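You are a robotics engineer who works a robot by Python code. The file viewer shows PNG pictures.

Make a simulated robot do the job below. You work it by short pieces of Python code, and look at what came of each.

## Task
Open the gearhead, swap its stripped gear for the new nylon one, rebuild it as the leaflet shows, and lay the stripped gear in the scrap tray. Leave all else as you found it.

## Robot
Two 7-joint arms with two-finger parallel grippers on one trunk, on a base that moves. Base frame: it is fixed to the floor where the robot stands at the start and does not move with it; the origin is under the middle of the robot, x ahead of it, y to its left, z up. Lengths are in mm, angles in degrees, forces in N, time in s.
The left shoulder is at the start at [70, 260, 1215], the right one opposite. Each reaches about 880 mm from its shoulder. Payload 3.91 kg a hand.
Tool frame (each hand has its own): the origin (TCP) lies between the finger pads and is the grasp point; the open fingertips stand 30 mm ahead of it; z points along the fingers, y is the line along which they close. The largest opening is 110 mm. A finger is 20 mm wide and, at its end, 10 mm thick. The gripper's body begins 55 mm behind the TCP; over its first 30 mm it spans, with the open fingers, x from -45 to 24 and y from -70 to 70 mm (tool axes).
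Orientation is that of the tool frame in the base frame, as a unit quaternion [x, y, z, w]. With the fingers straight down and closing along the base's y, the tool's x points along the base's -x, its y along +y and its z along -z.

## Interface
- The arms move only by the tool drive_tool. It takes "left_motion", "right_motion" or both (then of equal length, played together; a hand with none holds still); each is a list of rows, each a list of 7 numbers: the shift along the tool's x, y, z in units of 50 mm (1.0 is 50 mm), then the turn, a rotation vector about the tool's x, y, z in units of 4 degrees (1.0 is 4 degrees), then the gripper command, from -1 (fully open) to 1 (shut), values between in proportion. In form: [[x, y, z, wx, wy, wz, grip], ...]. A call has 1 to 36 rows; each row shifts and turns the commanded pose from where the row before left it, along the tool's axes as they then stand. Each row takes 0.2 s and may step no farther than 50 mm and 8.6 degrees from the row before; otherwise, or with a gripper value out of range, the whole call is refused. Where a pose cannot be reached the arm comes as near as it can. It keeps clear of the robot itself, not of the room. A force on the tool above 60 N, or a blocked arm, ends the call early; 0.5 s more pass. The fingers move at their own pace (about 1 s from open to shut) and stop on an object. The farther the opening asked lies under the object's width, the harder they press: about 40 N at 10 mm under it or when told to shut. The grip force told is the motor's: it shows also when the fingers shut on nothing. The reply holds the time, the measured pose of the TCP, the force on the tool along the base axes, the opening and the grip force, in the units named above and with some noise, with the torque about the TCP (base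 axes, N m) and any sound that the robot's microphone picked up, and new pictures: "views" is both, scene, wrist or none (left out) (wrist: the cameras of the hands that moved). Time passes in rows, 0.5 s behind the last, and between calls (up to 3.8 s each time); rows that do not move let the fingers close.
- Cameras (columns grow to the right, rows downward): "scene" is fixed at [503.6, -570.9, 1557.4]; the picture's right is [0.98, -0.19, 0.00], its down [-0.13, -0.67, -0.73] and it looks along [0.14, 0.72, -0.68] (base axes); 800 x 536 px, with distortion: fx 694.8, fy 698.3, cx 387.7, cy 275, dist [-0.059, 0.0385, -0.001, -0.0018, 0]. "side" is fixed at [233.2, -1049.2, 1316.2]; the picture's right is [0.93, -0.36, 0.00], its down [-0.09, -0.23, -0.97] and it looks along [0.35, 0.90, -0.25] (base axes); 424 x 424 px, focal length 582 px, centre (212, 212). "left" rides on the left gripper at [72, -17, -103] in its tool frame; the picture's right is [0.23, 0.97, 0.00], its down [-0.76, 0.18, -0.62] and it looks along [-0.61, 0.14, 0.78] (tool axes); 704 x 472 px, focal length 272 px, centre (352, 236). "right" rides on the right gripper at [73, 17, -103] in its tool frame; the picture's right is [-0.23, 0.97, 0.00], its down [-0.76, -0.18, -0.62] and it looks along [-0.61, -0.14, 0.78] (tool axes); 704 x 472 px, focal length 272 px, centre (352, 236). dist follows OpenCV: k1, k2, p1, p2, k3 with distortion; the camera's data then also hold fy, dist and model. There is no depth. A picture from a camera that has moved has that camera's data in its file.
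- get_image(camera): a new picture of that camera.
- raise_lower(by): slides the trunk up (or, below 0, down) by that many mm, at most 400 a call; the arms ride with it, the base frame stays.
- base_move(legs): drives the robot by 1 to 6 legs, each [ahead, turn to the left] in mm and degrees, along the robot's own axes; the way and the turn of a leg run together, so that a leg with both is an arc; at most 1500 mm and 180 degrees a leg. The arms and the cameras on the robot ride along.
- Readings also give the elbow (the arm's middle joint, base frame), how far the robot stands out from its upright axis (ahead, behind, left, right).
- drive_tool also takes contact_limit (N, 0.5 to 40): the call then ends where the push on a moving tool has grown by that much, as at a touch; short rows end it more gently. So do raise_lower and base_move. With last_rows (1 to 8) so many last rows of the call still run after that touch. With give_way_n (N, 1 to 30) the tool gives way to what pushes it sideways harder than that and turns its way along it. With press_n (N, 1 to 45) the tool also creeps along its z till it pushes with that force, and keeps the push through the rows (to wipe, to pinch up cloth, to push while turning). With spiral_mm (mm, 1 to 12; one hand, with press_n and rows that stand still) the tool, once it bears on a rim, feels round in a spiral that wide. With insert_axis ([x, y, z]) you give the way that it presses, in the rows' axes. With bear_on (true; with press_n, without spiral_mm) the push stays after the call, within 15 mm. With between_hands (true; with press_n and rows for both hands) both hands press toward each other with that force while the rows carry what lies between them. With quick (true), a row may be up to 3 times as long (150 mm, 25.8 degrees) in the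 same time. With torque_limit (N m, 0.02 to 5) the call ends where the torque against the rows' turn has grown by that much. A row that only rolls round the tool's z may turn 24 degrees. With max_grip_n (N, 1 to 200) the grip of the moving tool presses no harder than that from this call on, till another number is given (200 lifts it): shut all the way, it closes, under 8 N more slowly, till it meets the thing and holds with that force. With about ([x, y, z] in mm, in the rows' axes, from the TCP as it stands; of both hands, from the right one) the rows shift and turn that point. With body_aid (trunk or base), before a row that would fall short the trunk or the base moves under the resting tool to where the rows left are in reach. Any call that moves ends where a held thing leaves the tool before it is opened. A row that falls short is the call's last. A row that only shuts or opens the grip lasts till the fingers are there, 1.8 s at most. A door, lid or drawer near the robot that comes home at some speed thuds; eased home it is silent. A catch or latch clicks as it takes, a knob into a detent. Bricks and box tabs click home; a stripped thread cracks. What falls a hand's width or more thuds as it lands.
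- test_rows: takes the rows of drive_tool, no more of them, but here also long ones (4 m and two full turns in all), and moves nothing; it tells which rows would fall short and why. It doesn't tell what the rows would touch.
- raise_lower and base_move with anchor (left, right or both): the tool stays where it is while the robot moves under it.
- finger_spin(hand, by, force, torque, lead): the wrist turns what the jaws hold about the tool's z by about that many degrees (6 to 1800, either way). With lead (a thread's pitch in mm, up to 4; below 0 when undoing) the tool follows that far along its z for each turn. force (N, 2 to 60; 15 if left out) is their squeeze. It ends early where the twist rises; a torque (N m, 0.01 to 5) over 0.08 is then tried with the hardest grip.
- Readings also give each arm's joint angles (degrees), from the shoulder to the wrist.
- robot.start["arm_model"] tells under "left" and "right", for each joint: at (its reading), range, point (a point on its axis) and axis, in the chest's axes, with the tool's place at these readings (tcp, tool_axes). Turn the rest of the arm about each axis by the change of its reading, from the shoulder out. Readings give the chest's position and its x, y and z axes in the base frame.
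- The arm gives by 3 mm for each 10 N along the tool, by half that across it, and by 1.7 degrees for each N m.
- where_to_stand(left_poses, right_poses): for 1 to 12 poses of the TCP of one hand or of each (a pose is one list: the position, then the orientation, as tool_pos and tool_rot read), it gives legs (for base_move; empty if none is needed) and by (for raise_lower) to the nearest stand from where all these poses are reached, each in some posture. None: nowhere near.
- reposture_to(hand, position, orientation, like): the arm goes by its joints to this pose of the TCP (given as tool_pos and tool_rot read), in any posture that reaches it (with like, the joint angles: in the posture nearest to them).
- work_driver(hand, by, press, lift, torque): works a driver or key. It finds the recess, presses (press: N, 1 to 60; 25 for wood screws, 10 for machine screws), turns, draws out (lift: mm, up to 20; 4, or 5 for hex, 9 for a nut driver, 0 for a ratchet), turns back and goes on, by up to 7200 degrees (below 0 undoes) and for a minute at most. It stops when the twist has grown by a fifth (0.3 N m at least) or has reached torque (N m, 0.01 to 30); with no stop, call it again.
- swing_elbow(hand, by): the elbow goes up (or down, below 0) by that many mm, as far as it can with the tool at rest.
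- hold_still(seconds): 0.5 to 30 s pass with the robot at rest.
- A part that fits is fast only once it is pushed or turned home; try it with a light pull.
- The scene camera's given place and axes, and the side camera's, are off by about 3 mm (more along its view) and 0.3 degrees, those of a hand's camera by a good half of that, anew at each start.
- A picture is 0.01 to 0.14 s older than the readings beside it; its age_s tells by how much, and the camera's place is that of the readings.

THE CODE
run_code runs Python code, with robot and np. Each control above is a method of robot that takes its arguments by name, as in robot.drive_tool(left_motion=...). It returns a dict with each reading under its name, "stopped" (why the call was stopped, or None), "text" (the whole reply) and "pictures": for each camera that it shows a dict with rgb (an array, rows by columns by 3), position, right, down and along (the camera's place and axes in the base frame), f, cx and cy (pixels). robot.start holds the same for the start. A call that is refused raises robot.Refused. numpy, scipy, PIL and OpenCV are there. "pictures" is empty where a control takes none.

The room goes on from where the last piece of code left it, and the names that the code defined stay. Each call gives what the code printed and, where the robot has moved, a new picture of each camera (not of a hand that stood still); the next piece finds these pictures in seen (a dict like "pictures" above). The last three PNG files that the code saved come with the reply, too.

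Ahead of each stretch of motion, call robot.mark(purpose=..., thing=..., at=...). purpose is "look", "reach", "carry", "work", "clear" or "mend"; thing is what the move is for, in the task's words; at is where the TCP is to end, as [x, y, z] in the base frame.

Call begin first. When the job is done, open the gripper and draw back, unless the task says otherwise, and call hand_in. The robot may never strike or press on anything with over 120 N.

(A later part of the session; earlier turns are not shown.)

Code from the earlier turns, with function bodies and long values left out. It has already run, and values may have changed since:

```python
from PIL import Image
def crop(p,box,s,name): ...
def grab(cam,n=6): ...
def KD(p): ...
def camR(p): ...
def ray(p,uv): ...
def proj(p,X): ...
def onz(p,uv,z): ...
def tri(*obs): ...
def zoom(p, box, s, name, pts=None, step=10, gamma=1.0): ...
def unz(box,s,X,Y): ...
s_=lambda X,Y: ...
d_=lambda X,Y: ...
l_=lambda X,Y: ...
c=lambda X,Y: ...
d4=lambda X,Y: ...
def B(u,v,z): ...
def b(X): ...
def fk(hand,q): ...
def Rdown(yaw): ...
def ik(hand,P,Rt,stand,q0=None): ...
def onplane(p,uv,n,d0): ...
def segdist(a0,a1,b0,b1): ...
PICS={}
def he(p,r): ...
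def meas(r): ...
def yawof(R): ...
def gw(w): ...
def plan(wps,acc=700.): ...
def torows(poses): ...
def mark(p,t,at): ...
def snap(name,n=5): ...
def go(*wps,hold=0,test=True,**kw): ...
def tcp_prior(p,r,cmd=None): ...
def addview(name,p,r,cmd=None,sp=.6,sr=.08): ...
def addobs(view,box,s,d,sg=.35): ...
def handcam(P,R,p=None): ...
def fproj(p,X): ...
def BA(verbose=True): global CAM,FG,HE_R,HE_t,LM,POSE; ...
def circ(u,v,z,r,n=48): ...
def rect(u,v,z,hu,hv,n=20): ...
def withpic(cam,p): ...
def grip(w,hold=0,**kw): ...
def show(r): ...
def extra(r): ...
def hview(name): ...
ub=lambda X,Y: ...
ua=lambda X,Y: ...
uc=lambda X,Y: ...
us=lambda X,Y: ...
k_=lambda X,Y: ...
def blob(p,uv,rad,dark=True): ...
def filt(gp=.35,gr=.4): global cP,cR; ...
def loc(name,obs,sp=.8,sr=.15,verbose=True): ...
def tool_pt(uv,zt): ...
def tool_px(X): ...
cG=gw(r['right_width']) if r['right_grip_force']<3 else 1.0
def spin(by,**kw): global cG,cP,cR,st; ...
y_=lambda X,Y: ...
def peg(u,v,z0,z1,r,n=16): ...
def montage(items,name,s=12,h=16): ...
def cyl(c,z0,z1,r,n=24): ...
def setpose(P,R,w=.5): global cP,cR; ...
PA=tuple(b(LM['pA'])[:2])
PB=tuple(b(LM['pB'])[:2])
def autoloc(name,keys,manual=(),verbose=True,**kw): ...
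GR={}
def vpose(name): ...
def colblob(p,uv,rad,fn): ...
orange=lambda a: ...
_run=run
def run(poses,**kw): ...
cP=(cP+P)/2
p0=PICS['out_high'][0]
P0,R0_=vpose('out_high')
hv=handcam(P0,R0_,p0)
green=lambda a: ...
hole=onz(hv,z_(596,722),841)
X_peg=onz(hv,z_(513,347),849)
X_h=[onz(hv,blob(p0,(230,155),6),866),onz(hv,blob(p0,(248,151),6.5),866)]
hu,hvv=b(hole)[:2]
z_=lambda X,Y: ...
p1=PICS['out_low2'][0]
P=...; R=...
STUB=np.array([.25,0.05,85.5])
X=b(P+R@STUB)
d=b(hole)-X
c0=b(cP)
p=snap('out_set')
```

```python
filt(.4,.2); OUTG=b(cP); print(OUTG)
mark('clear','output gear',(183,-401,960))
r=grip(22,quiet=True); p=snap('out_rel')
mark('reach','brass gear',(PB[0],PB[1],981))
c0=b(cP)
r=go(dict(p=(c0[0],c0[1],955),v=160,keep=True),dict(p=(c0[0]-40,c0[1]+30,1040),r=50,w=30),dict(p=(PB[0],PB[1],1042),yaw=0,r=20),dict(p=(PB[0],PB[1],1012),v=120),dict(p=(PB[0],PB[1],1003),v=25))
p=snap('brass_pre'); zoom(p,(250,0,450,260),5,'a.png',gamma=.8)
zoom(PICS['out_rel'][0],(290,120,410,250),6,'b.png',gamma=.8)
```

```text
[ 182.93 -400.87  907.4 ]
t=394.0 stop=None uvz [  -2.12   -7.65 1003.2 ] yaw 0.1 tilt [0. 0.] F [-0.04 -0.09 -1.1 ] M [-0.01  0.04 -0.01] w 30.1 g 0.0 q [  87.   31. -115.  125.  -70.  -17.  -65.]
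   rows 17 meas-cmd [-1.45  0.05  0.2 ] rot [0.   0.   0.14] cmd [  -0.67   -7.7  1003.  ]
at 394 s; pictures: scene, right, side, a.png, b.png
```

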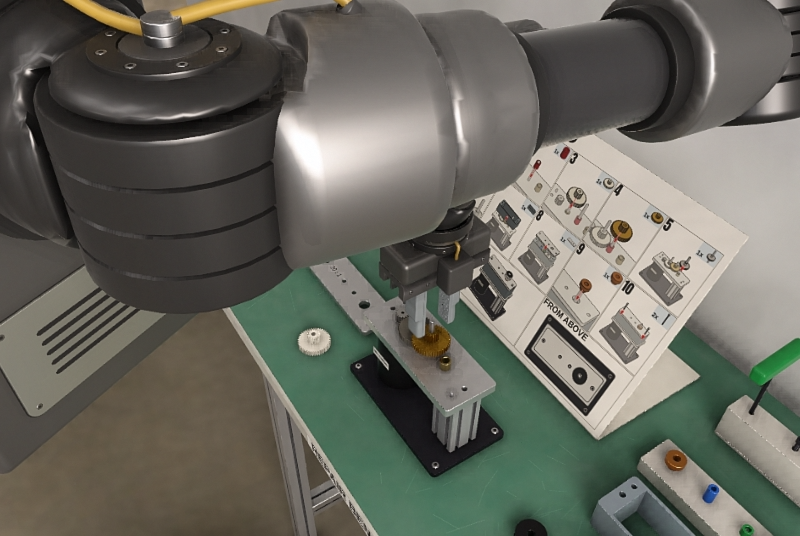

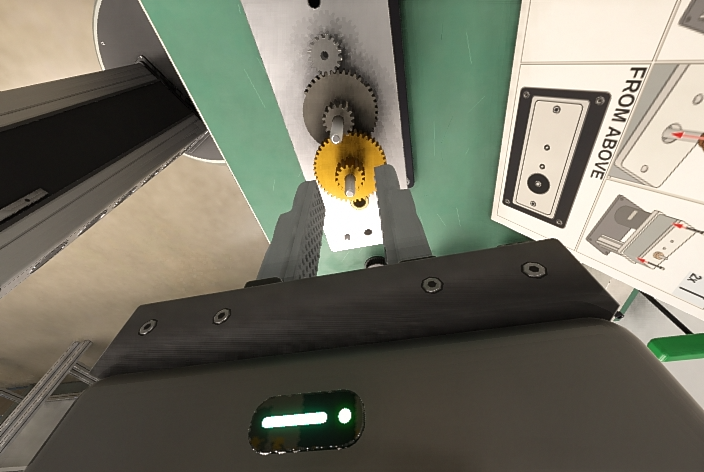

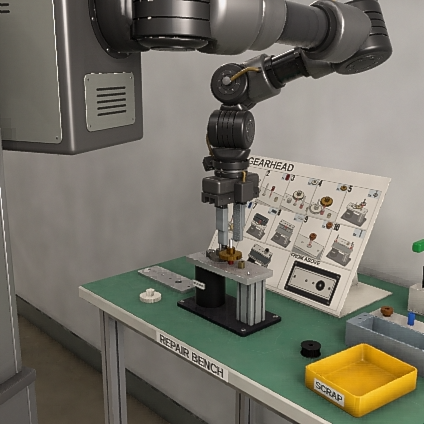

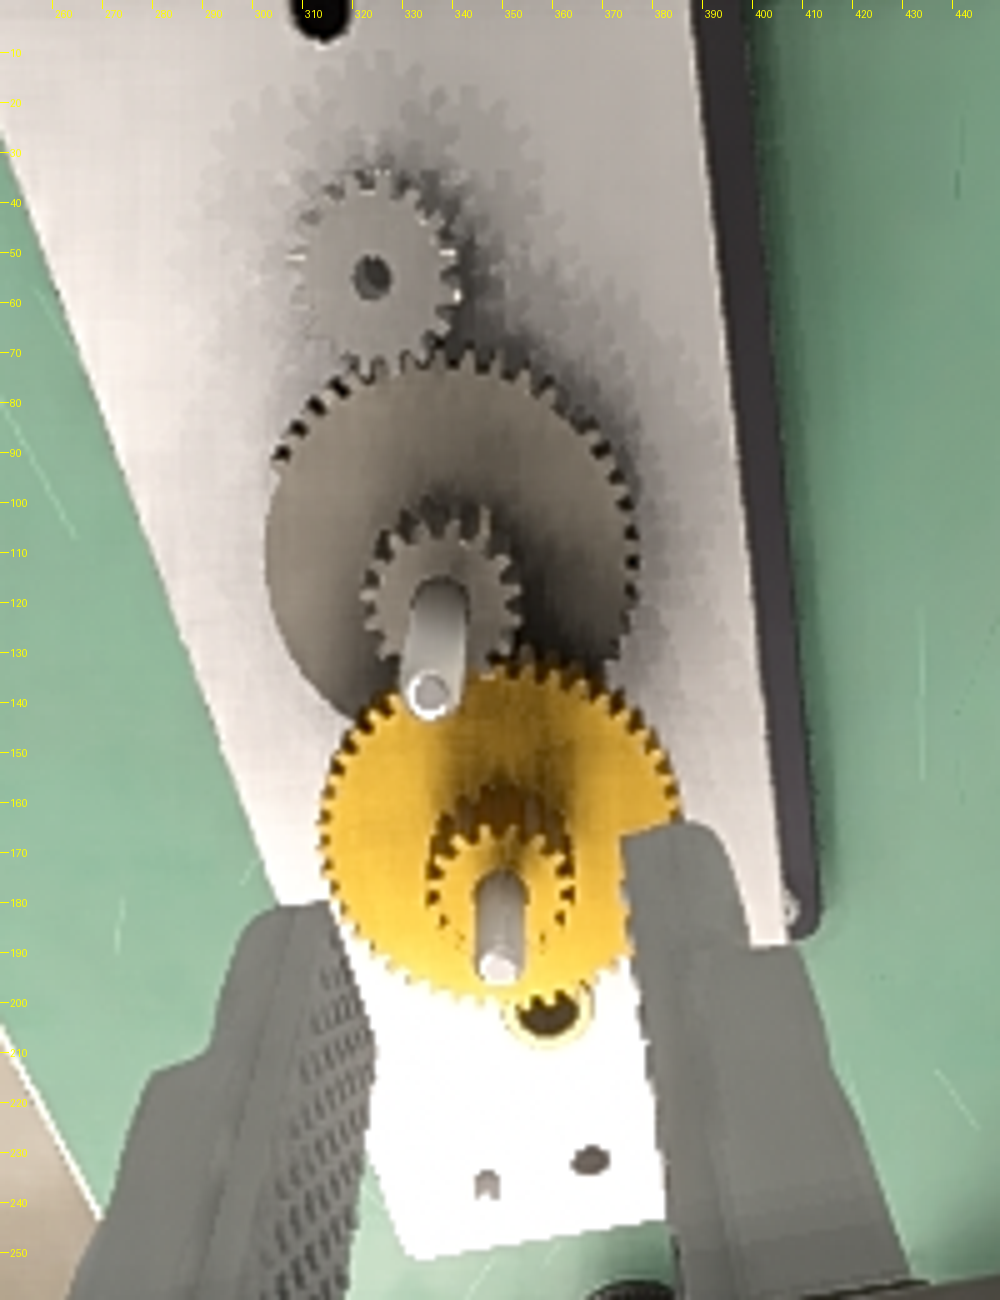

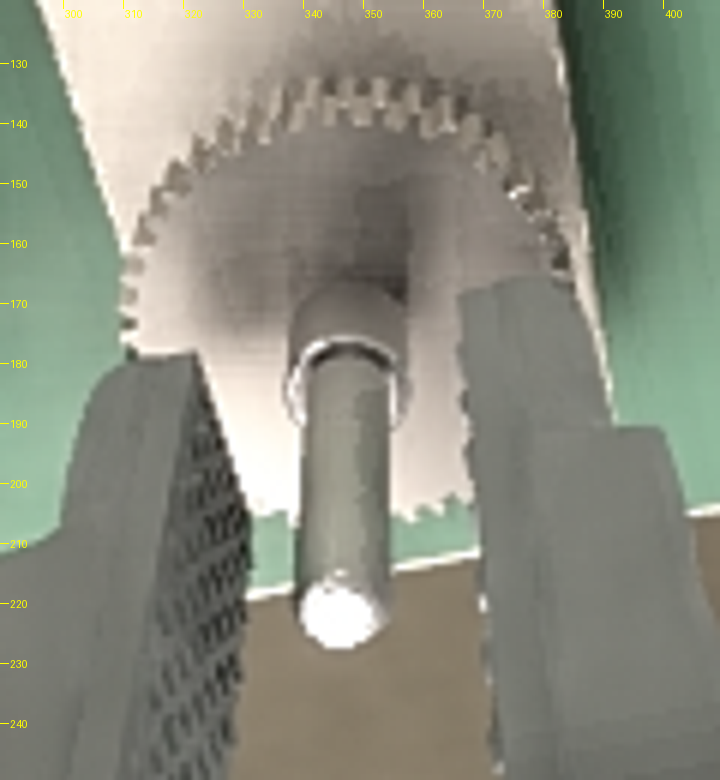

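```python
import inspect
print(LM)
print(b(cP),cG)
print(list(PICS.keys()))
```

```text
{'D1': array([644.33,  39.27, 973.11]), 'H1': array([627.58,  32.75, 972.86]), 'T1': array([627.62,  32.7 , 927.21]), 'b1': array([579.96,  30.47, 829.35]), 'b2': array([ 645.27, -137.42,  829.1 ]), 'b3': array([ 729.25, -104.51,  828.69]), 'b4': array([664.22,  62.69, 826.9 ]), 'gear': array([527.1 ,  89.98, 840.  ]), 'holeA': array([646.41, -16.01, 981.1 ]), 'holeB': array([657.2 , -43.8 , 981.27]), 'khole': array([1028.7 , -171.82,  871.01]), 'leafbr': array([ 852.71, -141.27,  821.59]), 'motor': array([635.73,  11.78, 939.55]), 'pA': array([646.55, -15.96, 978.43]), 'pB': array([657.17, -43.92, 978.17]), 'pin1': array([ 917.21, -202.59,  845.78]), 'pin2': array([ 936.25, -249.49,  844.89]), 'pin3': array([ 954.12, -296.08,  844.48]), 'rhole': array([ 971.15, -343.44,  840.93]), 'screw1': array([627.4 ,  32.59, 986.35]), 'screw2': array([ 681.55, -107.06,  986.14]), 'sh1': array([1049.43, -227.48,  871.3 ]), 'sh2': array([1065.64, -269.3 ,  871.27]), 'shaft': array([ 667.99,  -72.13, 1006.78]), 'shaft2': array([ 667.9 ,  -72.02, 1007.37]), 'tcorner': array([395.47, 225.78, 814.34]), 'hole1': array([627.62,  32.36, 981.3 ]), 'hole2': array([ 681.74, -107.16,  981.3 ]), 'holeC': array([668.26, -72.17, 981.3 ])}
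[  -0.67   -7.7  1003.  ] 0.4545454545454546
['a', 'b', 'c', 'pulley_open', 'pulley_grip', 'pulley_up', 'pulley_pre', 'pulley_down', 'pulley_rel', 'key_pre', 'key_open', 'key_grip', 'key_s1', 'key_s1b', 'key_s2', 'key_s2b', 'key_back', 'key_in', 'key_rel', 's2_pre', 's2_touch', 's2_spin', 's2_spin2', 's2_hole', 's2_in', 's2_rel', 's1_pre', 's1_low', 's1_spin', 's1_hole', 's1_in', 's1_rel', 'bush_pre', 'bush_low', 'bush_grip', 'bush_up1', 'bush_peg', 'bush_set', 'bush_rel', 'cover_pre', 'cover_low', 'cover_grip', 'cover_up', 'cover_tab', 'cover_set', 'cover_rel', 'hous_pre', 'hous_low', 'hous_grip', 'hous_up', 'hous_tab', 'hous_set', 'hous_rel', 'blue_pre', 'blue_low', 'blue_grip', 'blue_peg', 'blue_set', 'blue_set2', 'blue_rel', 'green_pre', 'green_low', 'green_grip', 'green_peg', 'green_set', 'green_rel', 'out_pre', 'out_low', 'out_grip', 'out_up', 'out_high', 'out_low2', 'out_set', 'out_rel', 'brass_pre']
at 394 s; pictures: none, as the robot has not moved
```

```python
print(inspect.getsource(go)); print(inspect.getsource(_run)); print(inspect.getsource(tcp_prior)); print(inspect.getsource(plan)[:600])
bx=(250,0)
P,R,cam=autoloc('brass_pre',['T1','motor','b1','b4'],[('pA',unz(bx,5,429,692),.3),('pB',unz(bx,5,498,967),.3)])
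print(GR)
zoom(PICS['brass_pre'][0],(250,20,450,260),4,'a.png',pts=np.vstack([fproj(cam,B(PB[0]+9*np.cos(t),PB[1]+9*np.sin(t),959.5)) for t in np.linspace(0,6.28,24)]+[fproj(cam,B(PB[0]+23*np.cos(t),PB[1]+23*np.sin(t),948)) for t in np.linspace(0,6.28,40)]))
s=grab('scene',3); Image.fromarray(s['rgb']).save('b.png')
s=grab('side',3); zoom(s,(150,170,330,330),5,'c.png')
```

```text
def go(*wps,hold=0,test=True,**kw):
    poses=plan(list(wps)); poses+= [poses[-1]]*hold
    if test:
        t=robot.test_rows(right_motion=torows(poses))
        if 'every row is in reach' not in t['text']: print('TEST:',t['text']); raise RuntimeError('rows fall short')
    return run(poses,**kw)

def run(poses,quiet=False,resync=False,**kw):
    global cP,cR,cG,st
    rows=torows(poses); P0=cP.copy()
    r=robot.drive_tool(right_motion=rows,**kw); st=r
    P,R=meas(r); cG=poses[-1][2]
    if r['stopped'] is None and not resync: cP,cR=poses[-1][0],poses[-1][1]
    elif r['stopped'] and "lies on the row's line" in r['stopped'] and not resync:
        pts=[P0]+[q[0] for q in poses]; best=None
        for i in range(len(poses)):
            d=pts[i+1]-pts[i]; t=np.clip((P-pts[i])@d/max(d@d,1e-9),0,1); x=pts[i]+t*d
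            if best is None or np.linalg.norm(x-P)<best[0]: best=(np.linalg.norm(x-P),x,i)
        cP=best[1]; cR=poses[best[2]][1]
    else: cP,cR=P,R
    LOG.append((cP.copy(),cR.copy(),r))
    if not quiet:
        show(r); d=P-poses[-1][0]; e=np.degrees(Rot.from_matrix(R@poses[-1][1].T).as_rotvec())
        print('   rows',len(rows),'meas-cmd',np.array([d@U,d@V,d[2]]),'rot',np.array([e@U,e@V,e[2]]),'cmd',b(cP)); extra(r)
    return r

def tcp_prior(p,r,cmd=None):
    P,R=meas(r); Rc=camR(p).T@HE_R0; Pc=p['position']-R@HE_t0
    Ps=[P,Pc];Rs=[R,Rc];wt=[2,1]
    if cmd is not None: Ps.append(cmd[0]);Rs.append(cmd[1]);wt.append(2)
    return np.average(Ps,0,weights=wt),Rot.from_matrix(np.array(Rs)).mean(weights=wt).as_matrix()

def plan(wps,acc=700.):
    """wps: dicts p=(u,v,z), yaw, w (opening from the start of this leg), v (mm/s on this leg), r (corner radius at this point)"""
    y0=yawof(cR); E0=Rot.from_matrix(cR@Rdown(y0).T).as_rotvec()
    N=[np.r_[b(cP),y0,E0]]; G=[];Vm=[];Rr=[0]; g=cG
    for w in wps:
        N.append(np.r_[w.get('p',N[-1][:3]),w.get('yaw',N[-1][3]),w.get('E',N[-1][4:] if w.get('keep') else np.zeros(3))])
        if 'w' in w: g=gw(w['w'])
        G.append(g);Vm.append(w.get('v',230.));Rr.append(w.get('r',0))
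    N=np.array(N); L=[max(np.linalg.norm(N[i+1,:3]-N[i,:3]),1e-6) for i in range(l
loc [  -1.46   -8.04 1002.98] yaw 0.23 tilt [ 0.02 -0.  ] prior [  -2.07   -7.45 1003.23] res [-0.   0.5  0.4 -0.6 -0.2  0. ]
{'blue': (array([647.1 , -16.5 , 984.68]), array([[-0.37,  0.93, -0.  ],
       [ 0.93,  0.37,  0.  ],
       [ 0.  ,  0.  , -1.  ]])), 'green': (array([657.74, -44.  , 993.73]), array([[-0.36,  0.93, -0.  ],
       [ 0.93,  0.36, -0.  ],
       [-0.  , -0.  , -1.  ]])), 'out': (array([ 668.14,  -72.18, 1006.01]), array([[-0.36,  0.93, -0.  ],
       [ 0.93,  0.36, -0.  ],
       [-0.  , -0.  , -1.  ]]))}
at 394 s; pictures: a.png, b.png, c.png
```

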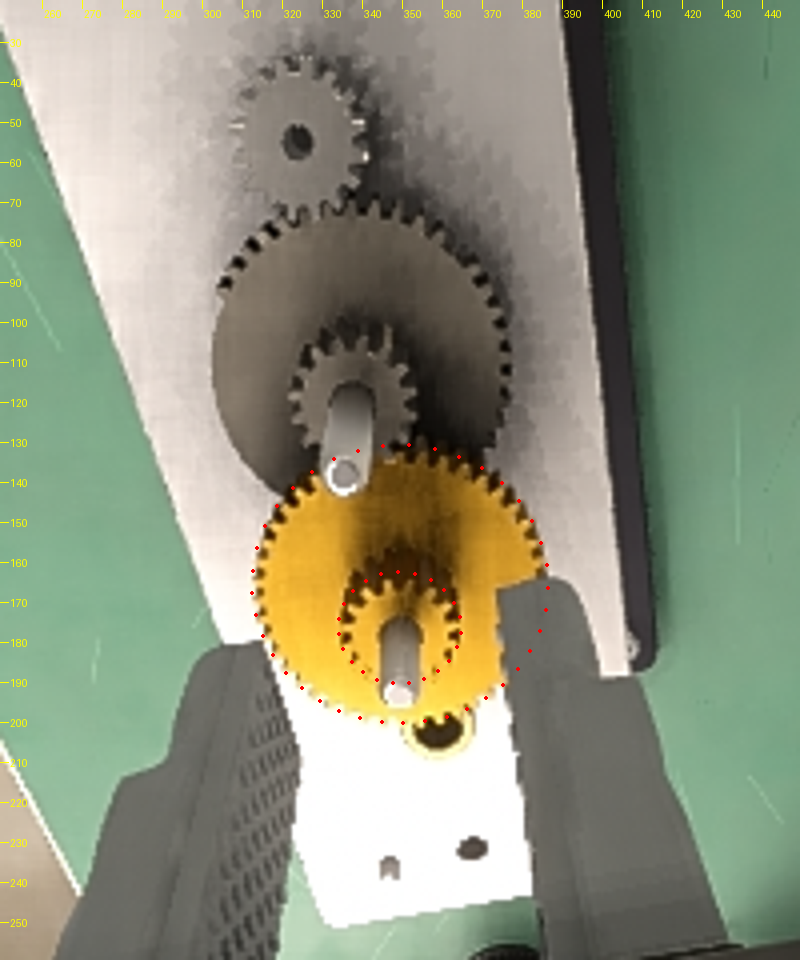

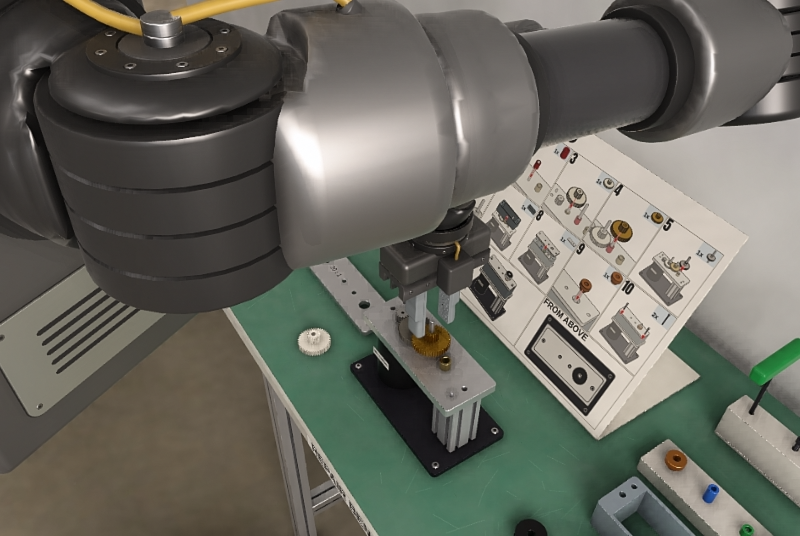

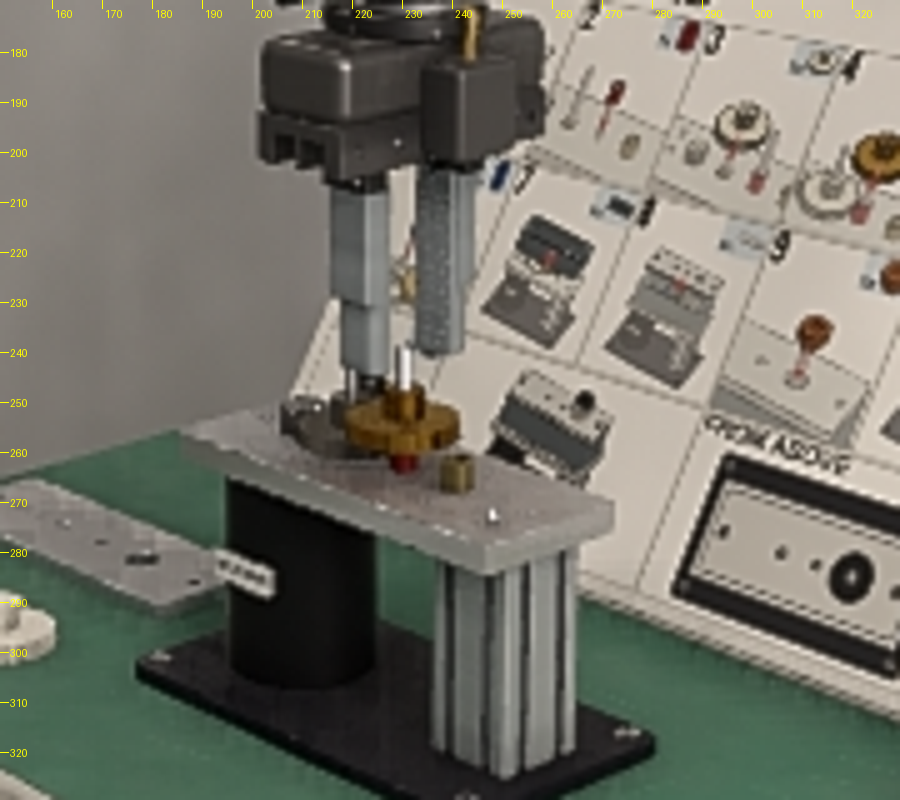

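```python
setpose(P,R)
mark('reach','brass gear',(PB[0],PB[1],981))
r=go(dict(p=(PB[0],PB[1],990),yaw=0,v=60),dict(p=(PB[0],PB[1],981),yaw=0,v=25),contact_limit=4)
p=snap('brass_low')
zoom(p,(250,0,450,260),5,'a.png')
s=grab('side',3); zoom(s,(200,215,275,285),12,'b.png')
```

```text
t=395.4 stop=None uvz [ -1.02  -8.94 980.2 ] yaw -0.3 tilt [0. 0.] F [-0.69  0.7   0.4 ] M [-0.02  0.04 -0.01] w 30.1 g 0.0 q [  84.   31. -115.  122.  -68.  -19.  -67.]
   rows 4 meas-cmd [-0.35 -1.24 -0.8 ] rot [ 0.    0.   -0.27] cmd [ -0.67  -7.7  981.  ]
at 395 s; pictures: scene, right, side, a.png, b.png
```

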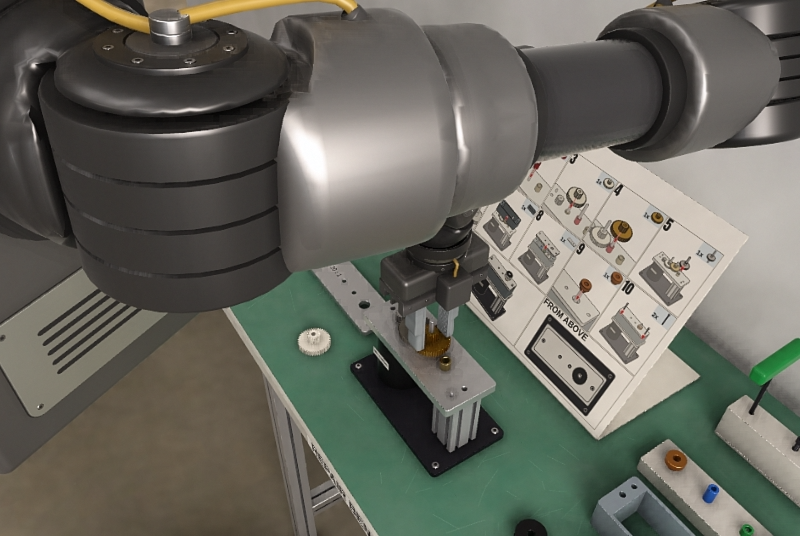

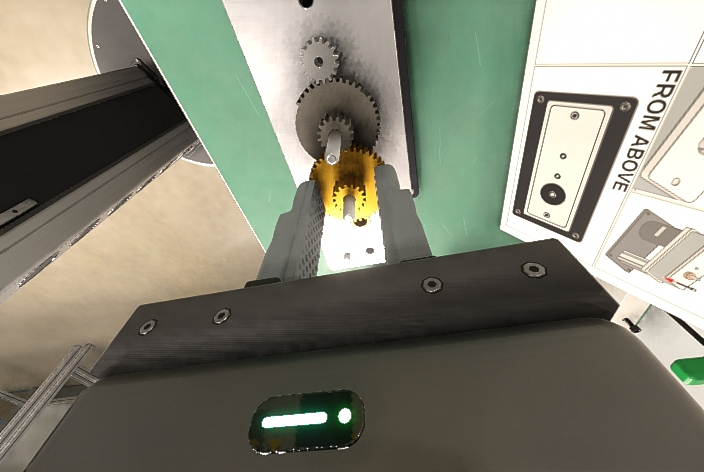

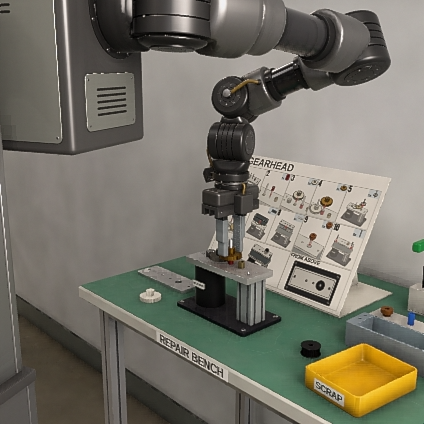

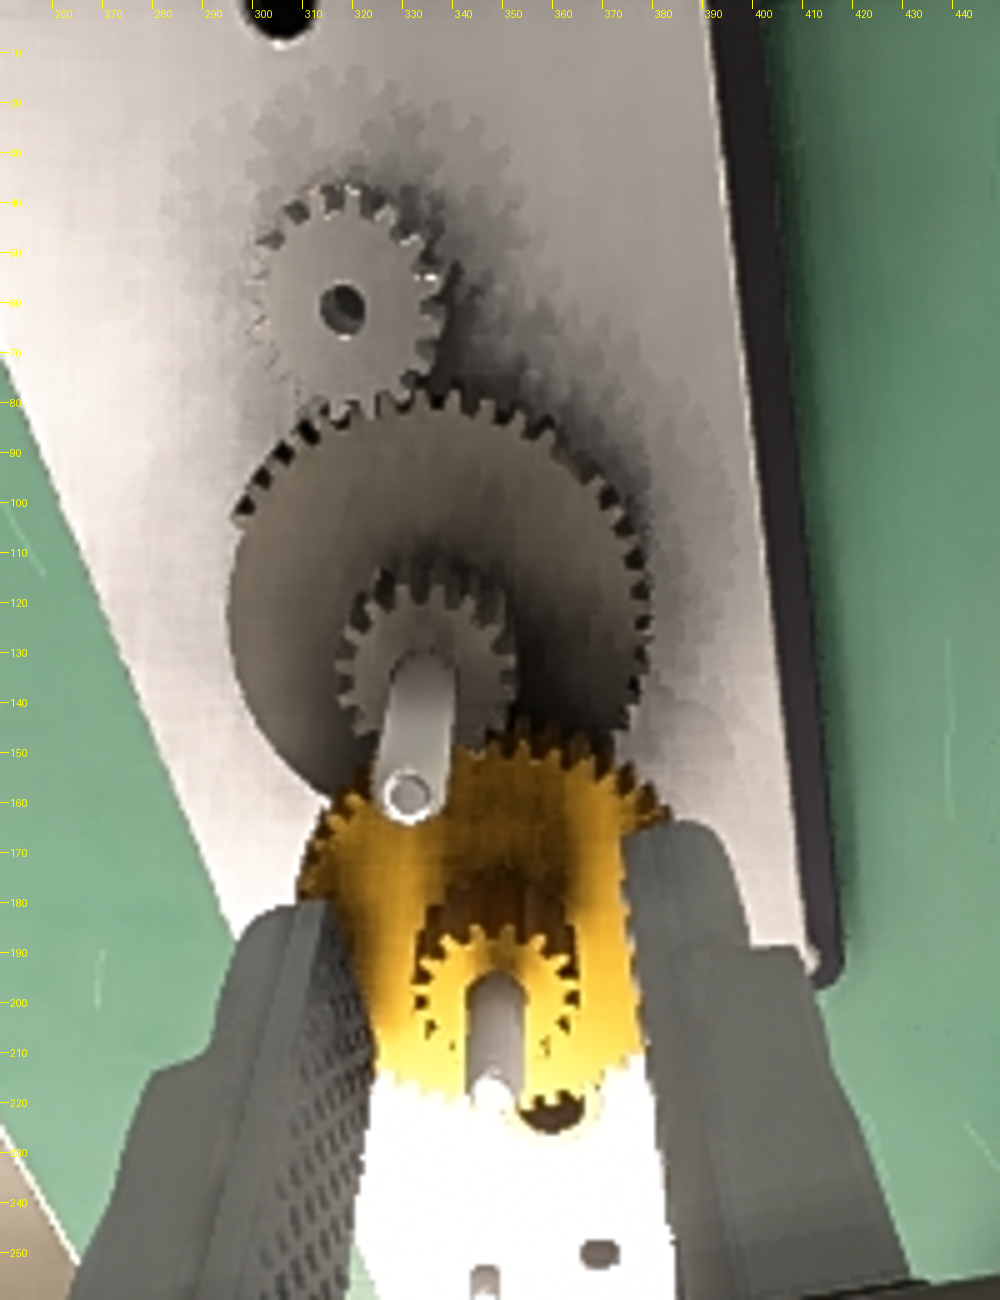

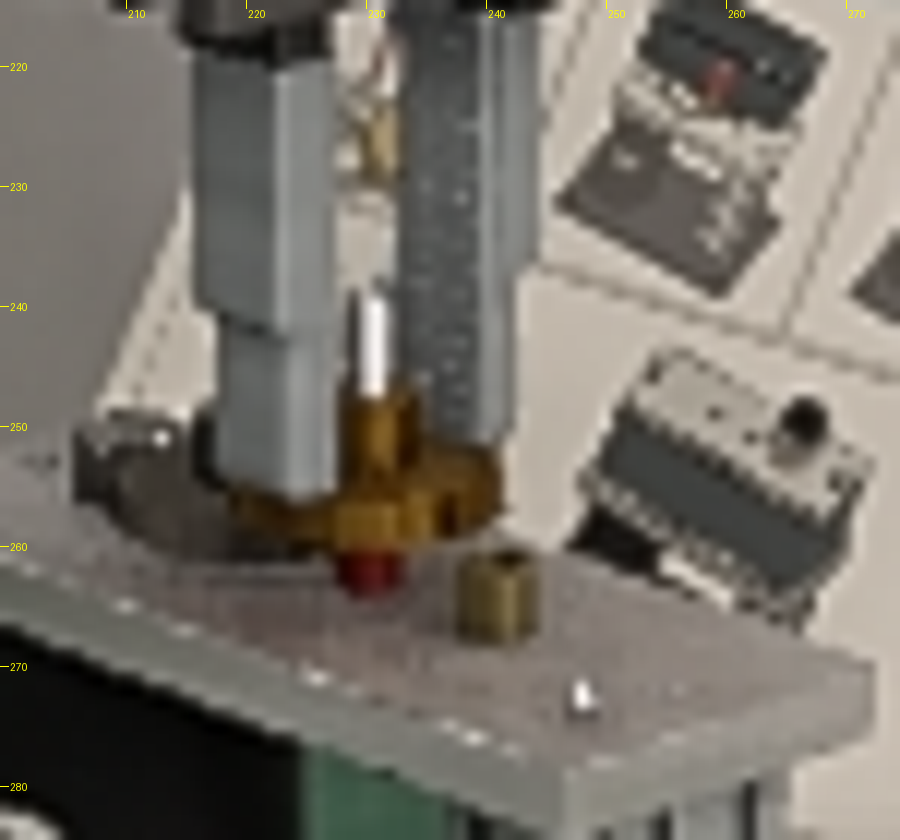

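```python
P,R,cam=autoloc('brass_low',['motor','b4'],[('pA',unz(bx,5,407,795),.3)])
setpose(P,R)
if np.hypot(*(b(P)[:2]-np.array(PB[:2])))>0.7:
    r=go(dict(p=(PB[0],PB[1],b(P)[2]),yaw=0,v=25,w=22))
r=grip(0,max_grip_n=200)
p=snap('brass_grip')
P,R,cam=autoloc('brass_grip',['motor','b4'],[('pA',unz(bx,5,407,795),2.0)])
zoom(p,(250,0,450,260),5,'a.png',pts=np.vstack([fproj(cam,LM[k]) for k in ['pA','pB','motor']]))
```

```text
loc [ -1.    -7.87 980.  ] yaw -0.25 tilt [-0.07 -0.02] prior [ -1.14  -8.63 980.33] res [ 0.3 -0.2 -0.5  0.1]
t=395.9 stop=None uvz [ -0.2   -7.11 980.9 ] yaw -0.1 tilt [0. 0.] F [ 0.29  0.14 -0.03] M [-0.02  0.02  0.  ] w 14.6 g 39.9 q [  84.   31. -115.  122.  -68.  -19.  -67.]
   rows 1 meas-cmd [0.8  0.75 0.9 ] rot [ 0.01 -0.03  0.02] cmd [ -1.    -7.87 980.  ]
loc [ -0.77  -7.71 980.95] yaw -0.14 tilt [-0.06 -0.03] prior [ -0.74  -7.13 980.97] res [-0.  -0.3  0.   0.2]
at 396 s; pictures: scene, right, side, a.png
```

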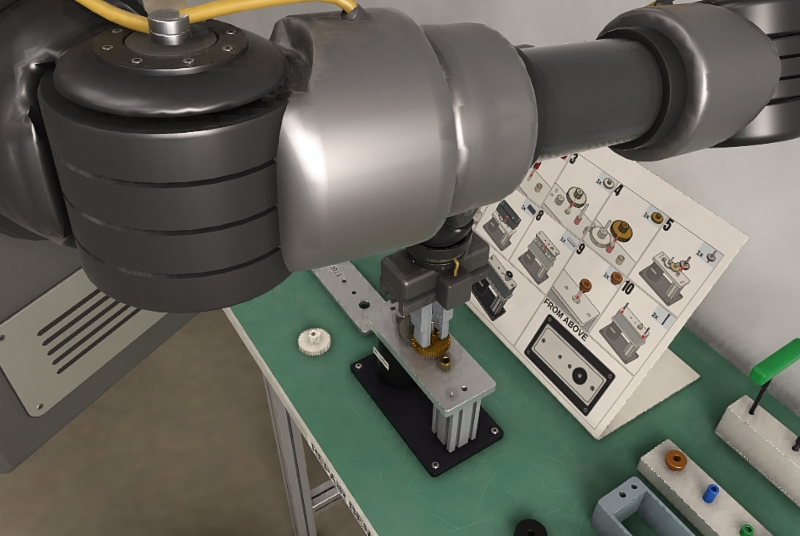

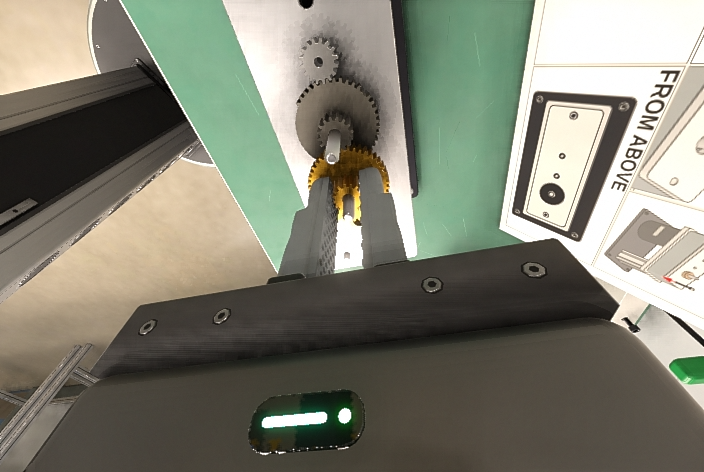

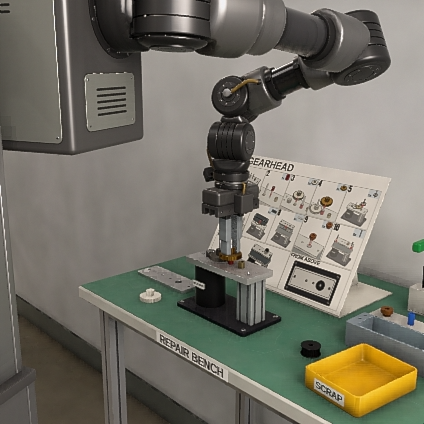

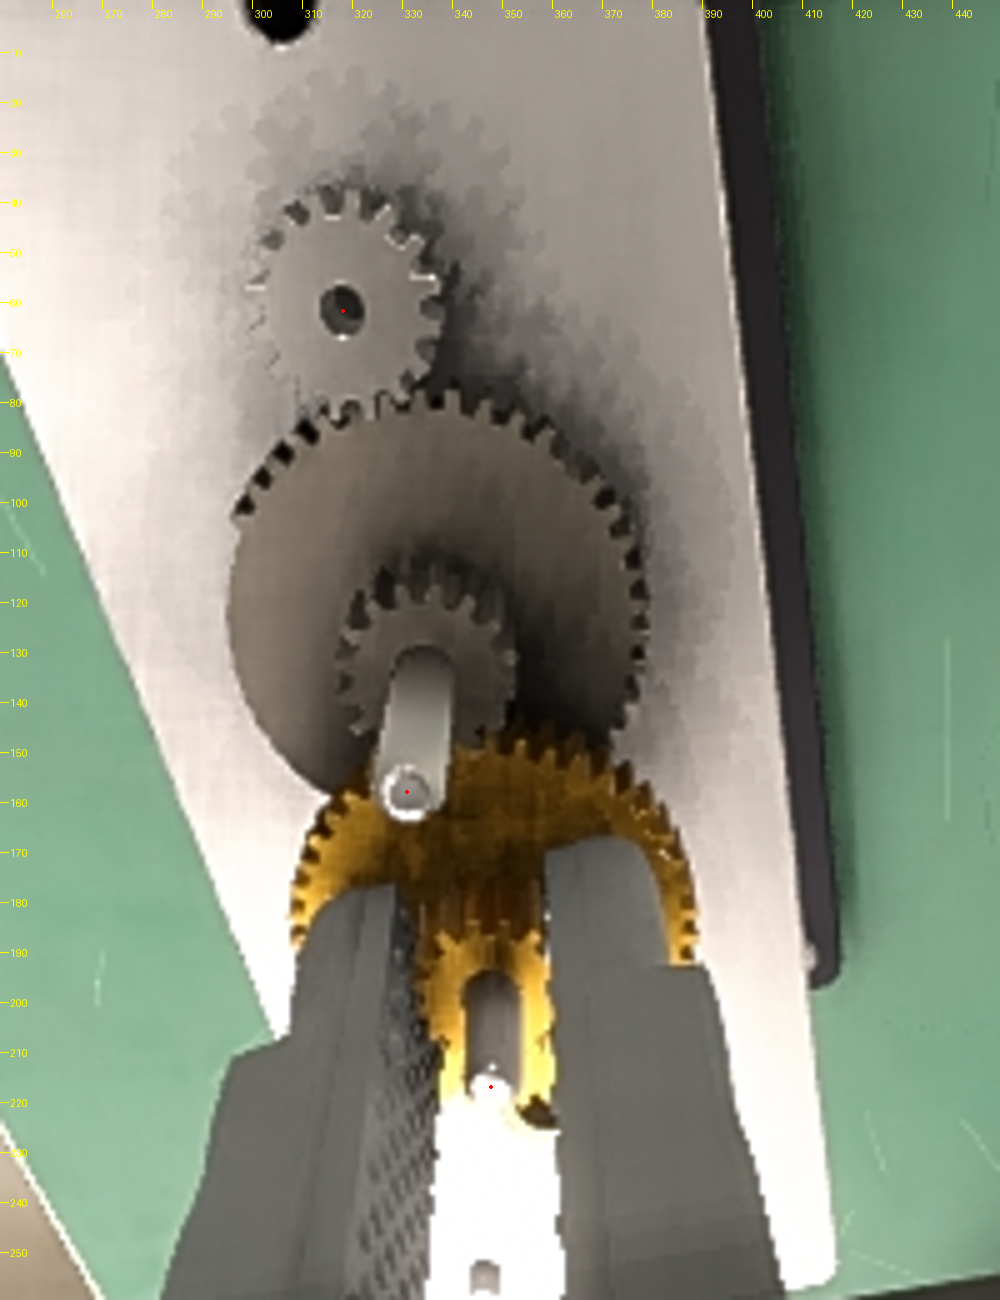

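```python
GR['brass']=(P.copy(),R.copy()); setpose(P,R)
u0,v0,z0=b(cP)
mark('carry','brass gear',(80,-195,861))
r=go(dict(p=(u0,v0,z0+42),keep=True,v=55),dict(p=(u0,v0,1050),keep=True,r=20,v=150),dict(p=(80,-195,1030),yaw=0,r=70),dict(p=(80,-195,880),yaw=0),dict(p=(80,-195,869),yaw=0,v=30))
p=snap('brass_tab')
zoom(p,(250,0,450,260),4,'a.png')
```

```text
t=399.5 stop=None uvz [  80.35 -195.01  869.1 ] yaw -0.2 tilt [ 0.22 -0.12] F [ 0.53  0.54 -1.7 ] M [-0.03 -0.01 -0.07] w 14.5 g 40.2 q [  73.   56. -122.  102.  -46.  -18. -115.]
   rows 16 meas-cmd [ 0.35 -0.01  0.1 ] rot [-0.12 -0.22 -0.2 ] cmd [  80. -195.  869.]
at 399 s; pictures: scene, right, side, a.png
```

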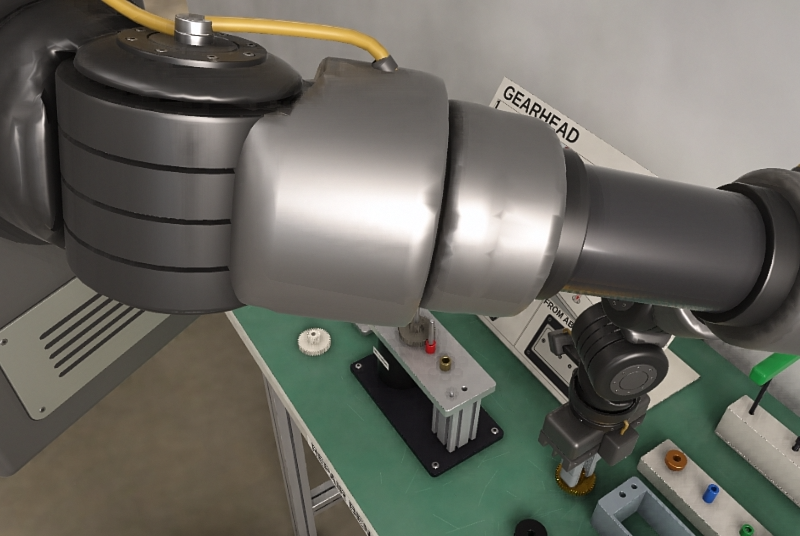

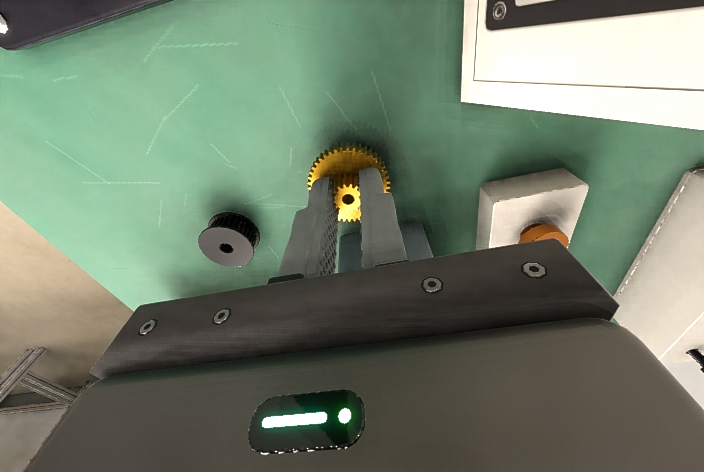

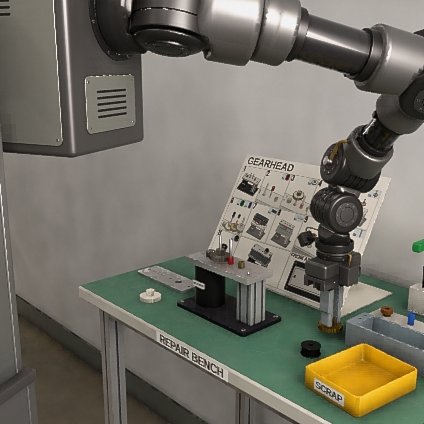

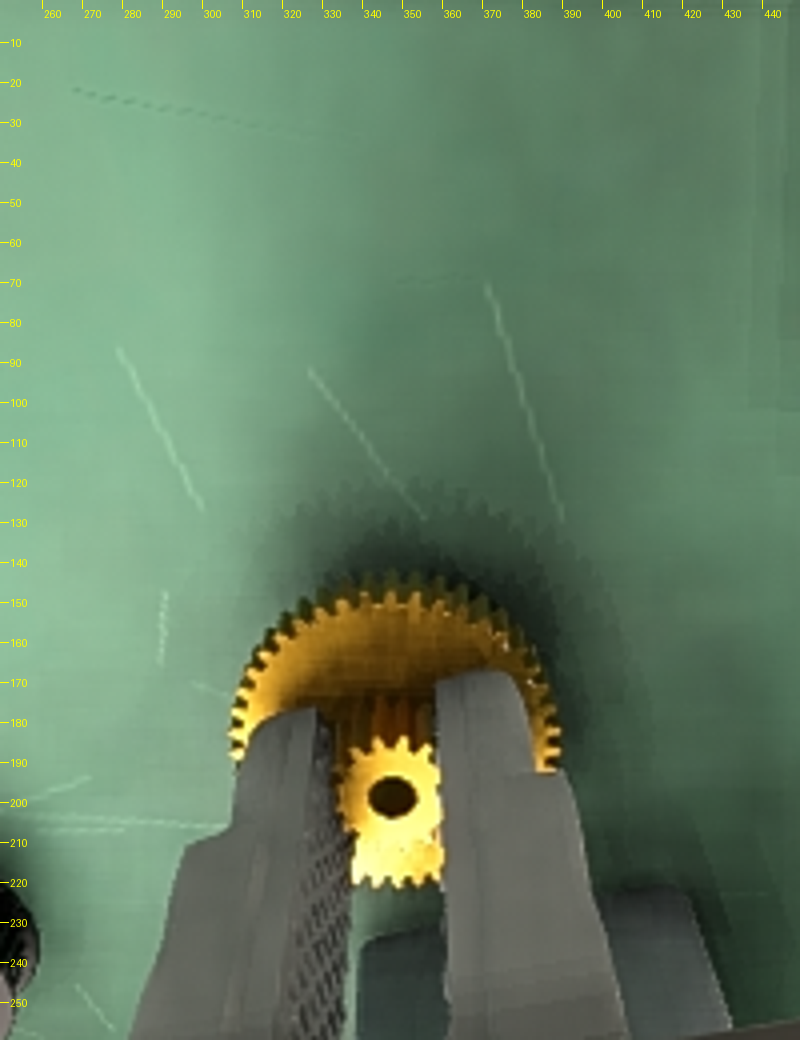

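```python
r=go(dict(p=(80,-195,857),keep=True,v=15),contact_limit=3)
assert r['stopped']
p=snap('brass_set'); BRASS=b(cP).copy(); print(BRASS)
mark('clear','brass gear',(80,-195,900))
r=grip(30)
p=snap('brass_rel')
mark('reach','stripped gear',(PA[0],PA[1],971))
r=go(dict(p=(80,-195,895),keep=True,v=100),dict(p=(80,-195,1025),yaw=0,r=70),dict(p=(PA[0],PA[1],1040),yaw=0,r=25),dict(p=(PA[0],PA[1],1003),yaw=0,v=120),dict(p=(PA[0],PA[1],993),yaw=0,v=25))
p=snap('old_pre')
zoom(p,(250,0,450,260),5,'a.png')
zoom(PICS['brass_rel'][0],(250,100,450,260),5,'b.png')
```

```text
t=401.2 stop=stopped in row 5 (right hand): the force on the tool changed by as much as was asked; the commanded pose now lies on the row's line, as far along as the tool got uvz [  81.12 -194.13  860.7 ] yaw -0.2 tilt [ 0.22 -0.12] F [-0.59 -0.41 -0.6 ] M [-0.02 -0.    0.  ] w 14.4 g 40.7 q [  71.   55. -122.  100.  -45.  -18. -115.]
   rows 5 meas-cmd [1.12 0.87 3.7 ] rot [-0.12 -0.22 -0.2 ] cmd [  80.  -195.   860.7]
   TEXT ["stopped in row 5 (right hand): the force on the tool changed by as much as was asked; the commanded pose now lies on the row's line, as far along as the tool got"]
[  80.  -195.   860.7]
t=401.7 stop=None uvz [  81.44 -194.14  860.5 ] yaw -0.2 tilt [ 0.22 -0.12] F [ 0.01  0.06 -0.65] M [ 0.02 -0.01  0.  ] w 30.4 g 0.0 q [  71.   55. -122.  100.  -45.  -18. -116.]
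   rows 1 meas-cmd [ 1.44  0.86 -0.2 ] rot [-0.12 -0.22 -0.2 ] cmd [  80.  -195.   860.7]
t=405.1 stop=None uvz [ -0.9   21.92 989.9 ] yaw -0.2 tilt [ 0.22 -0.12] F [-0.63  0.03 -0.5 ] M [ 0.04 -0.01  0.01] w 30.4 g 0.1 q [  86.   26. -114.  120.  -69.  -16.  -64.]
   rows 15 meas-cmd [-0.48 -0.29 -3.1 ] rot [-0.12 -0.22 -0.2 ] cmd [ -0.41  22.21 993.  ]
at 405 s; pictures: scene, right, side, a.png, b.png
```

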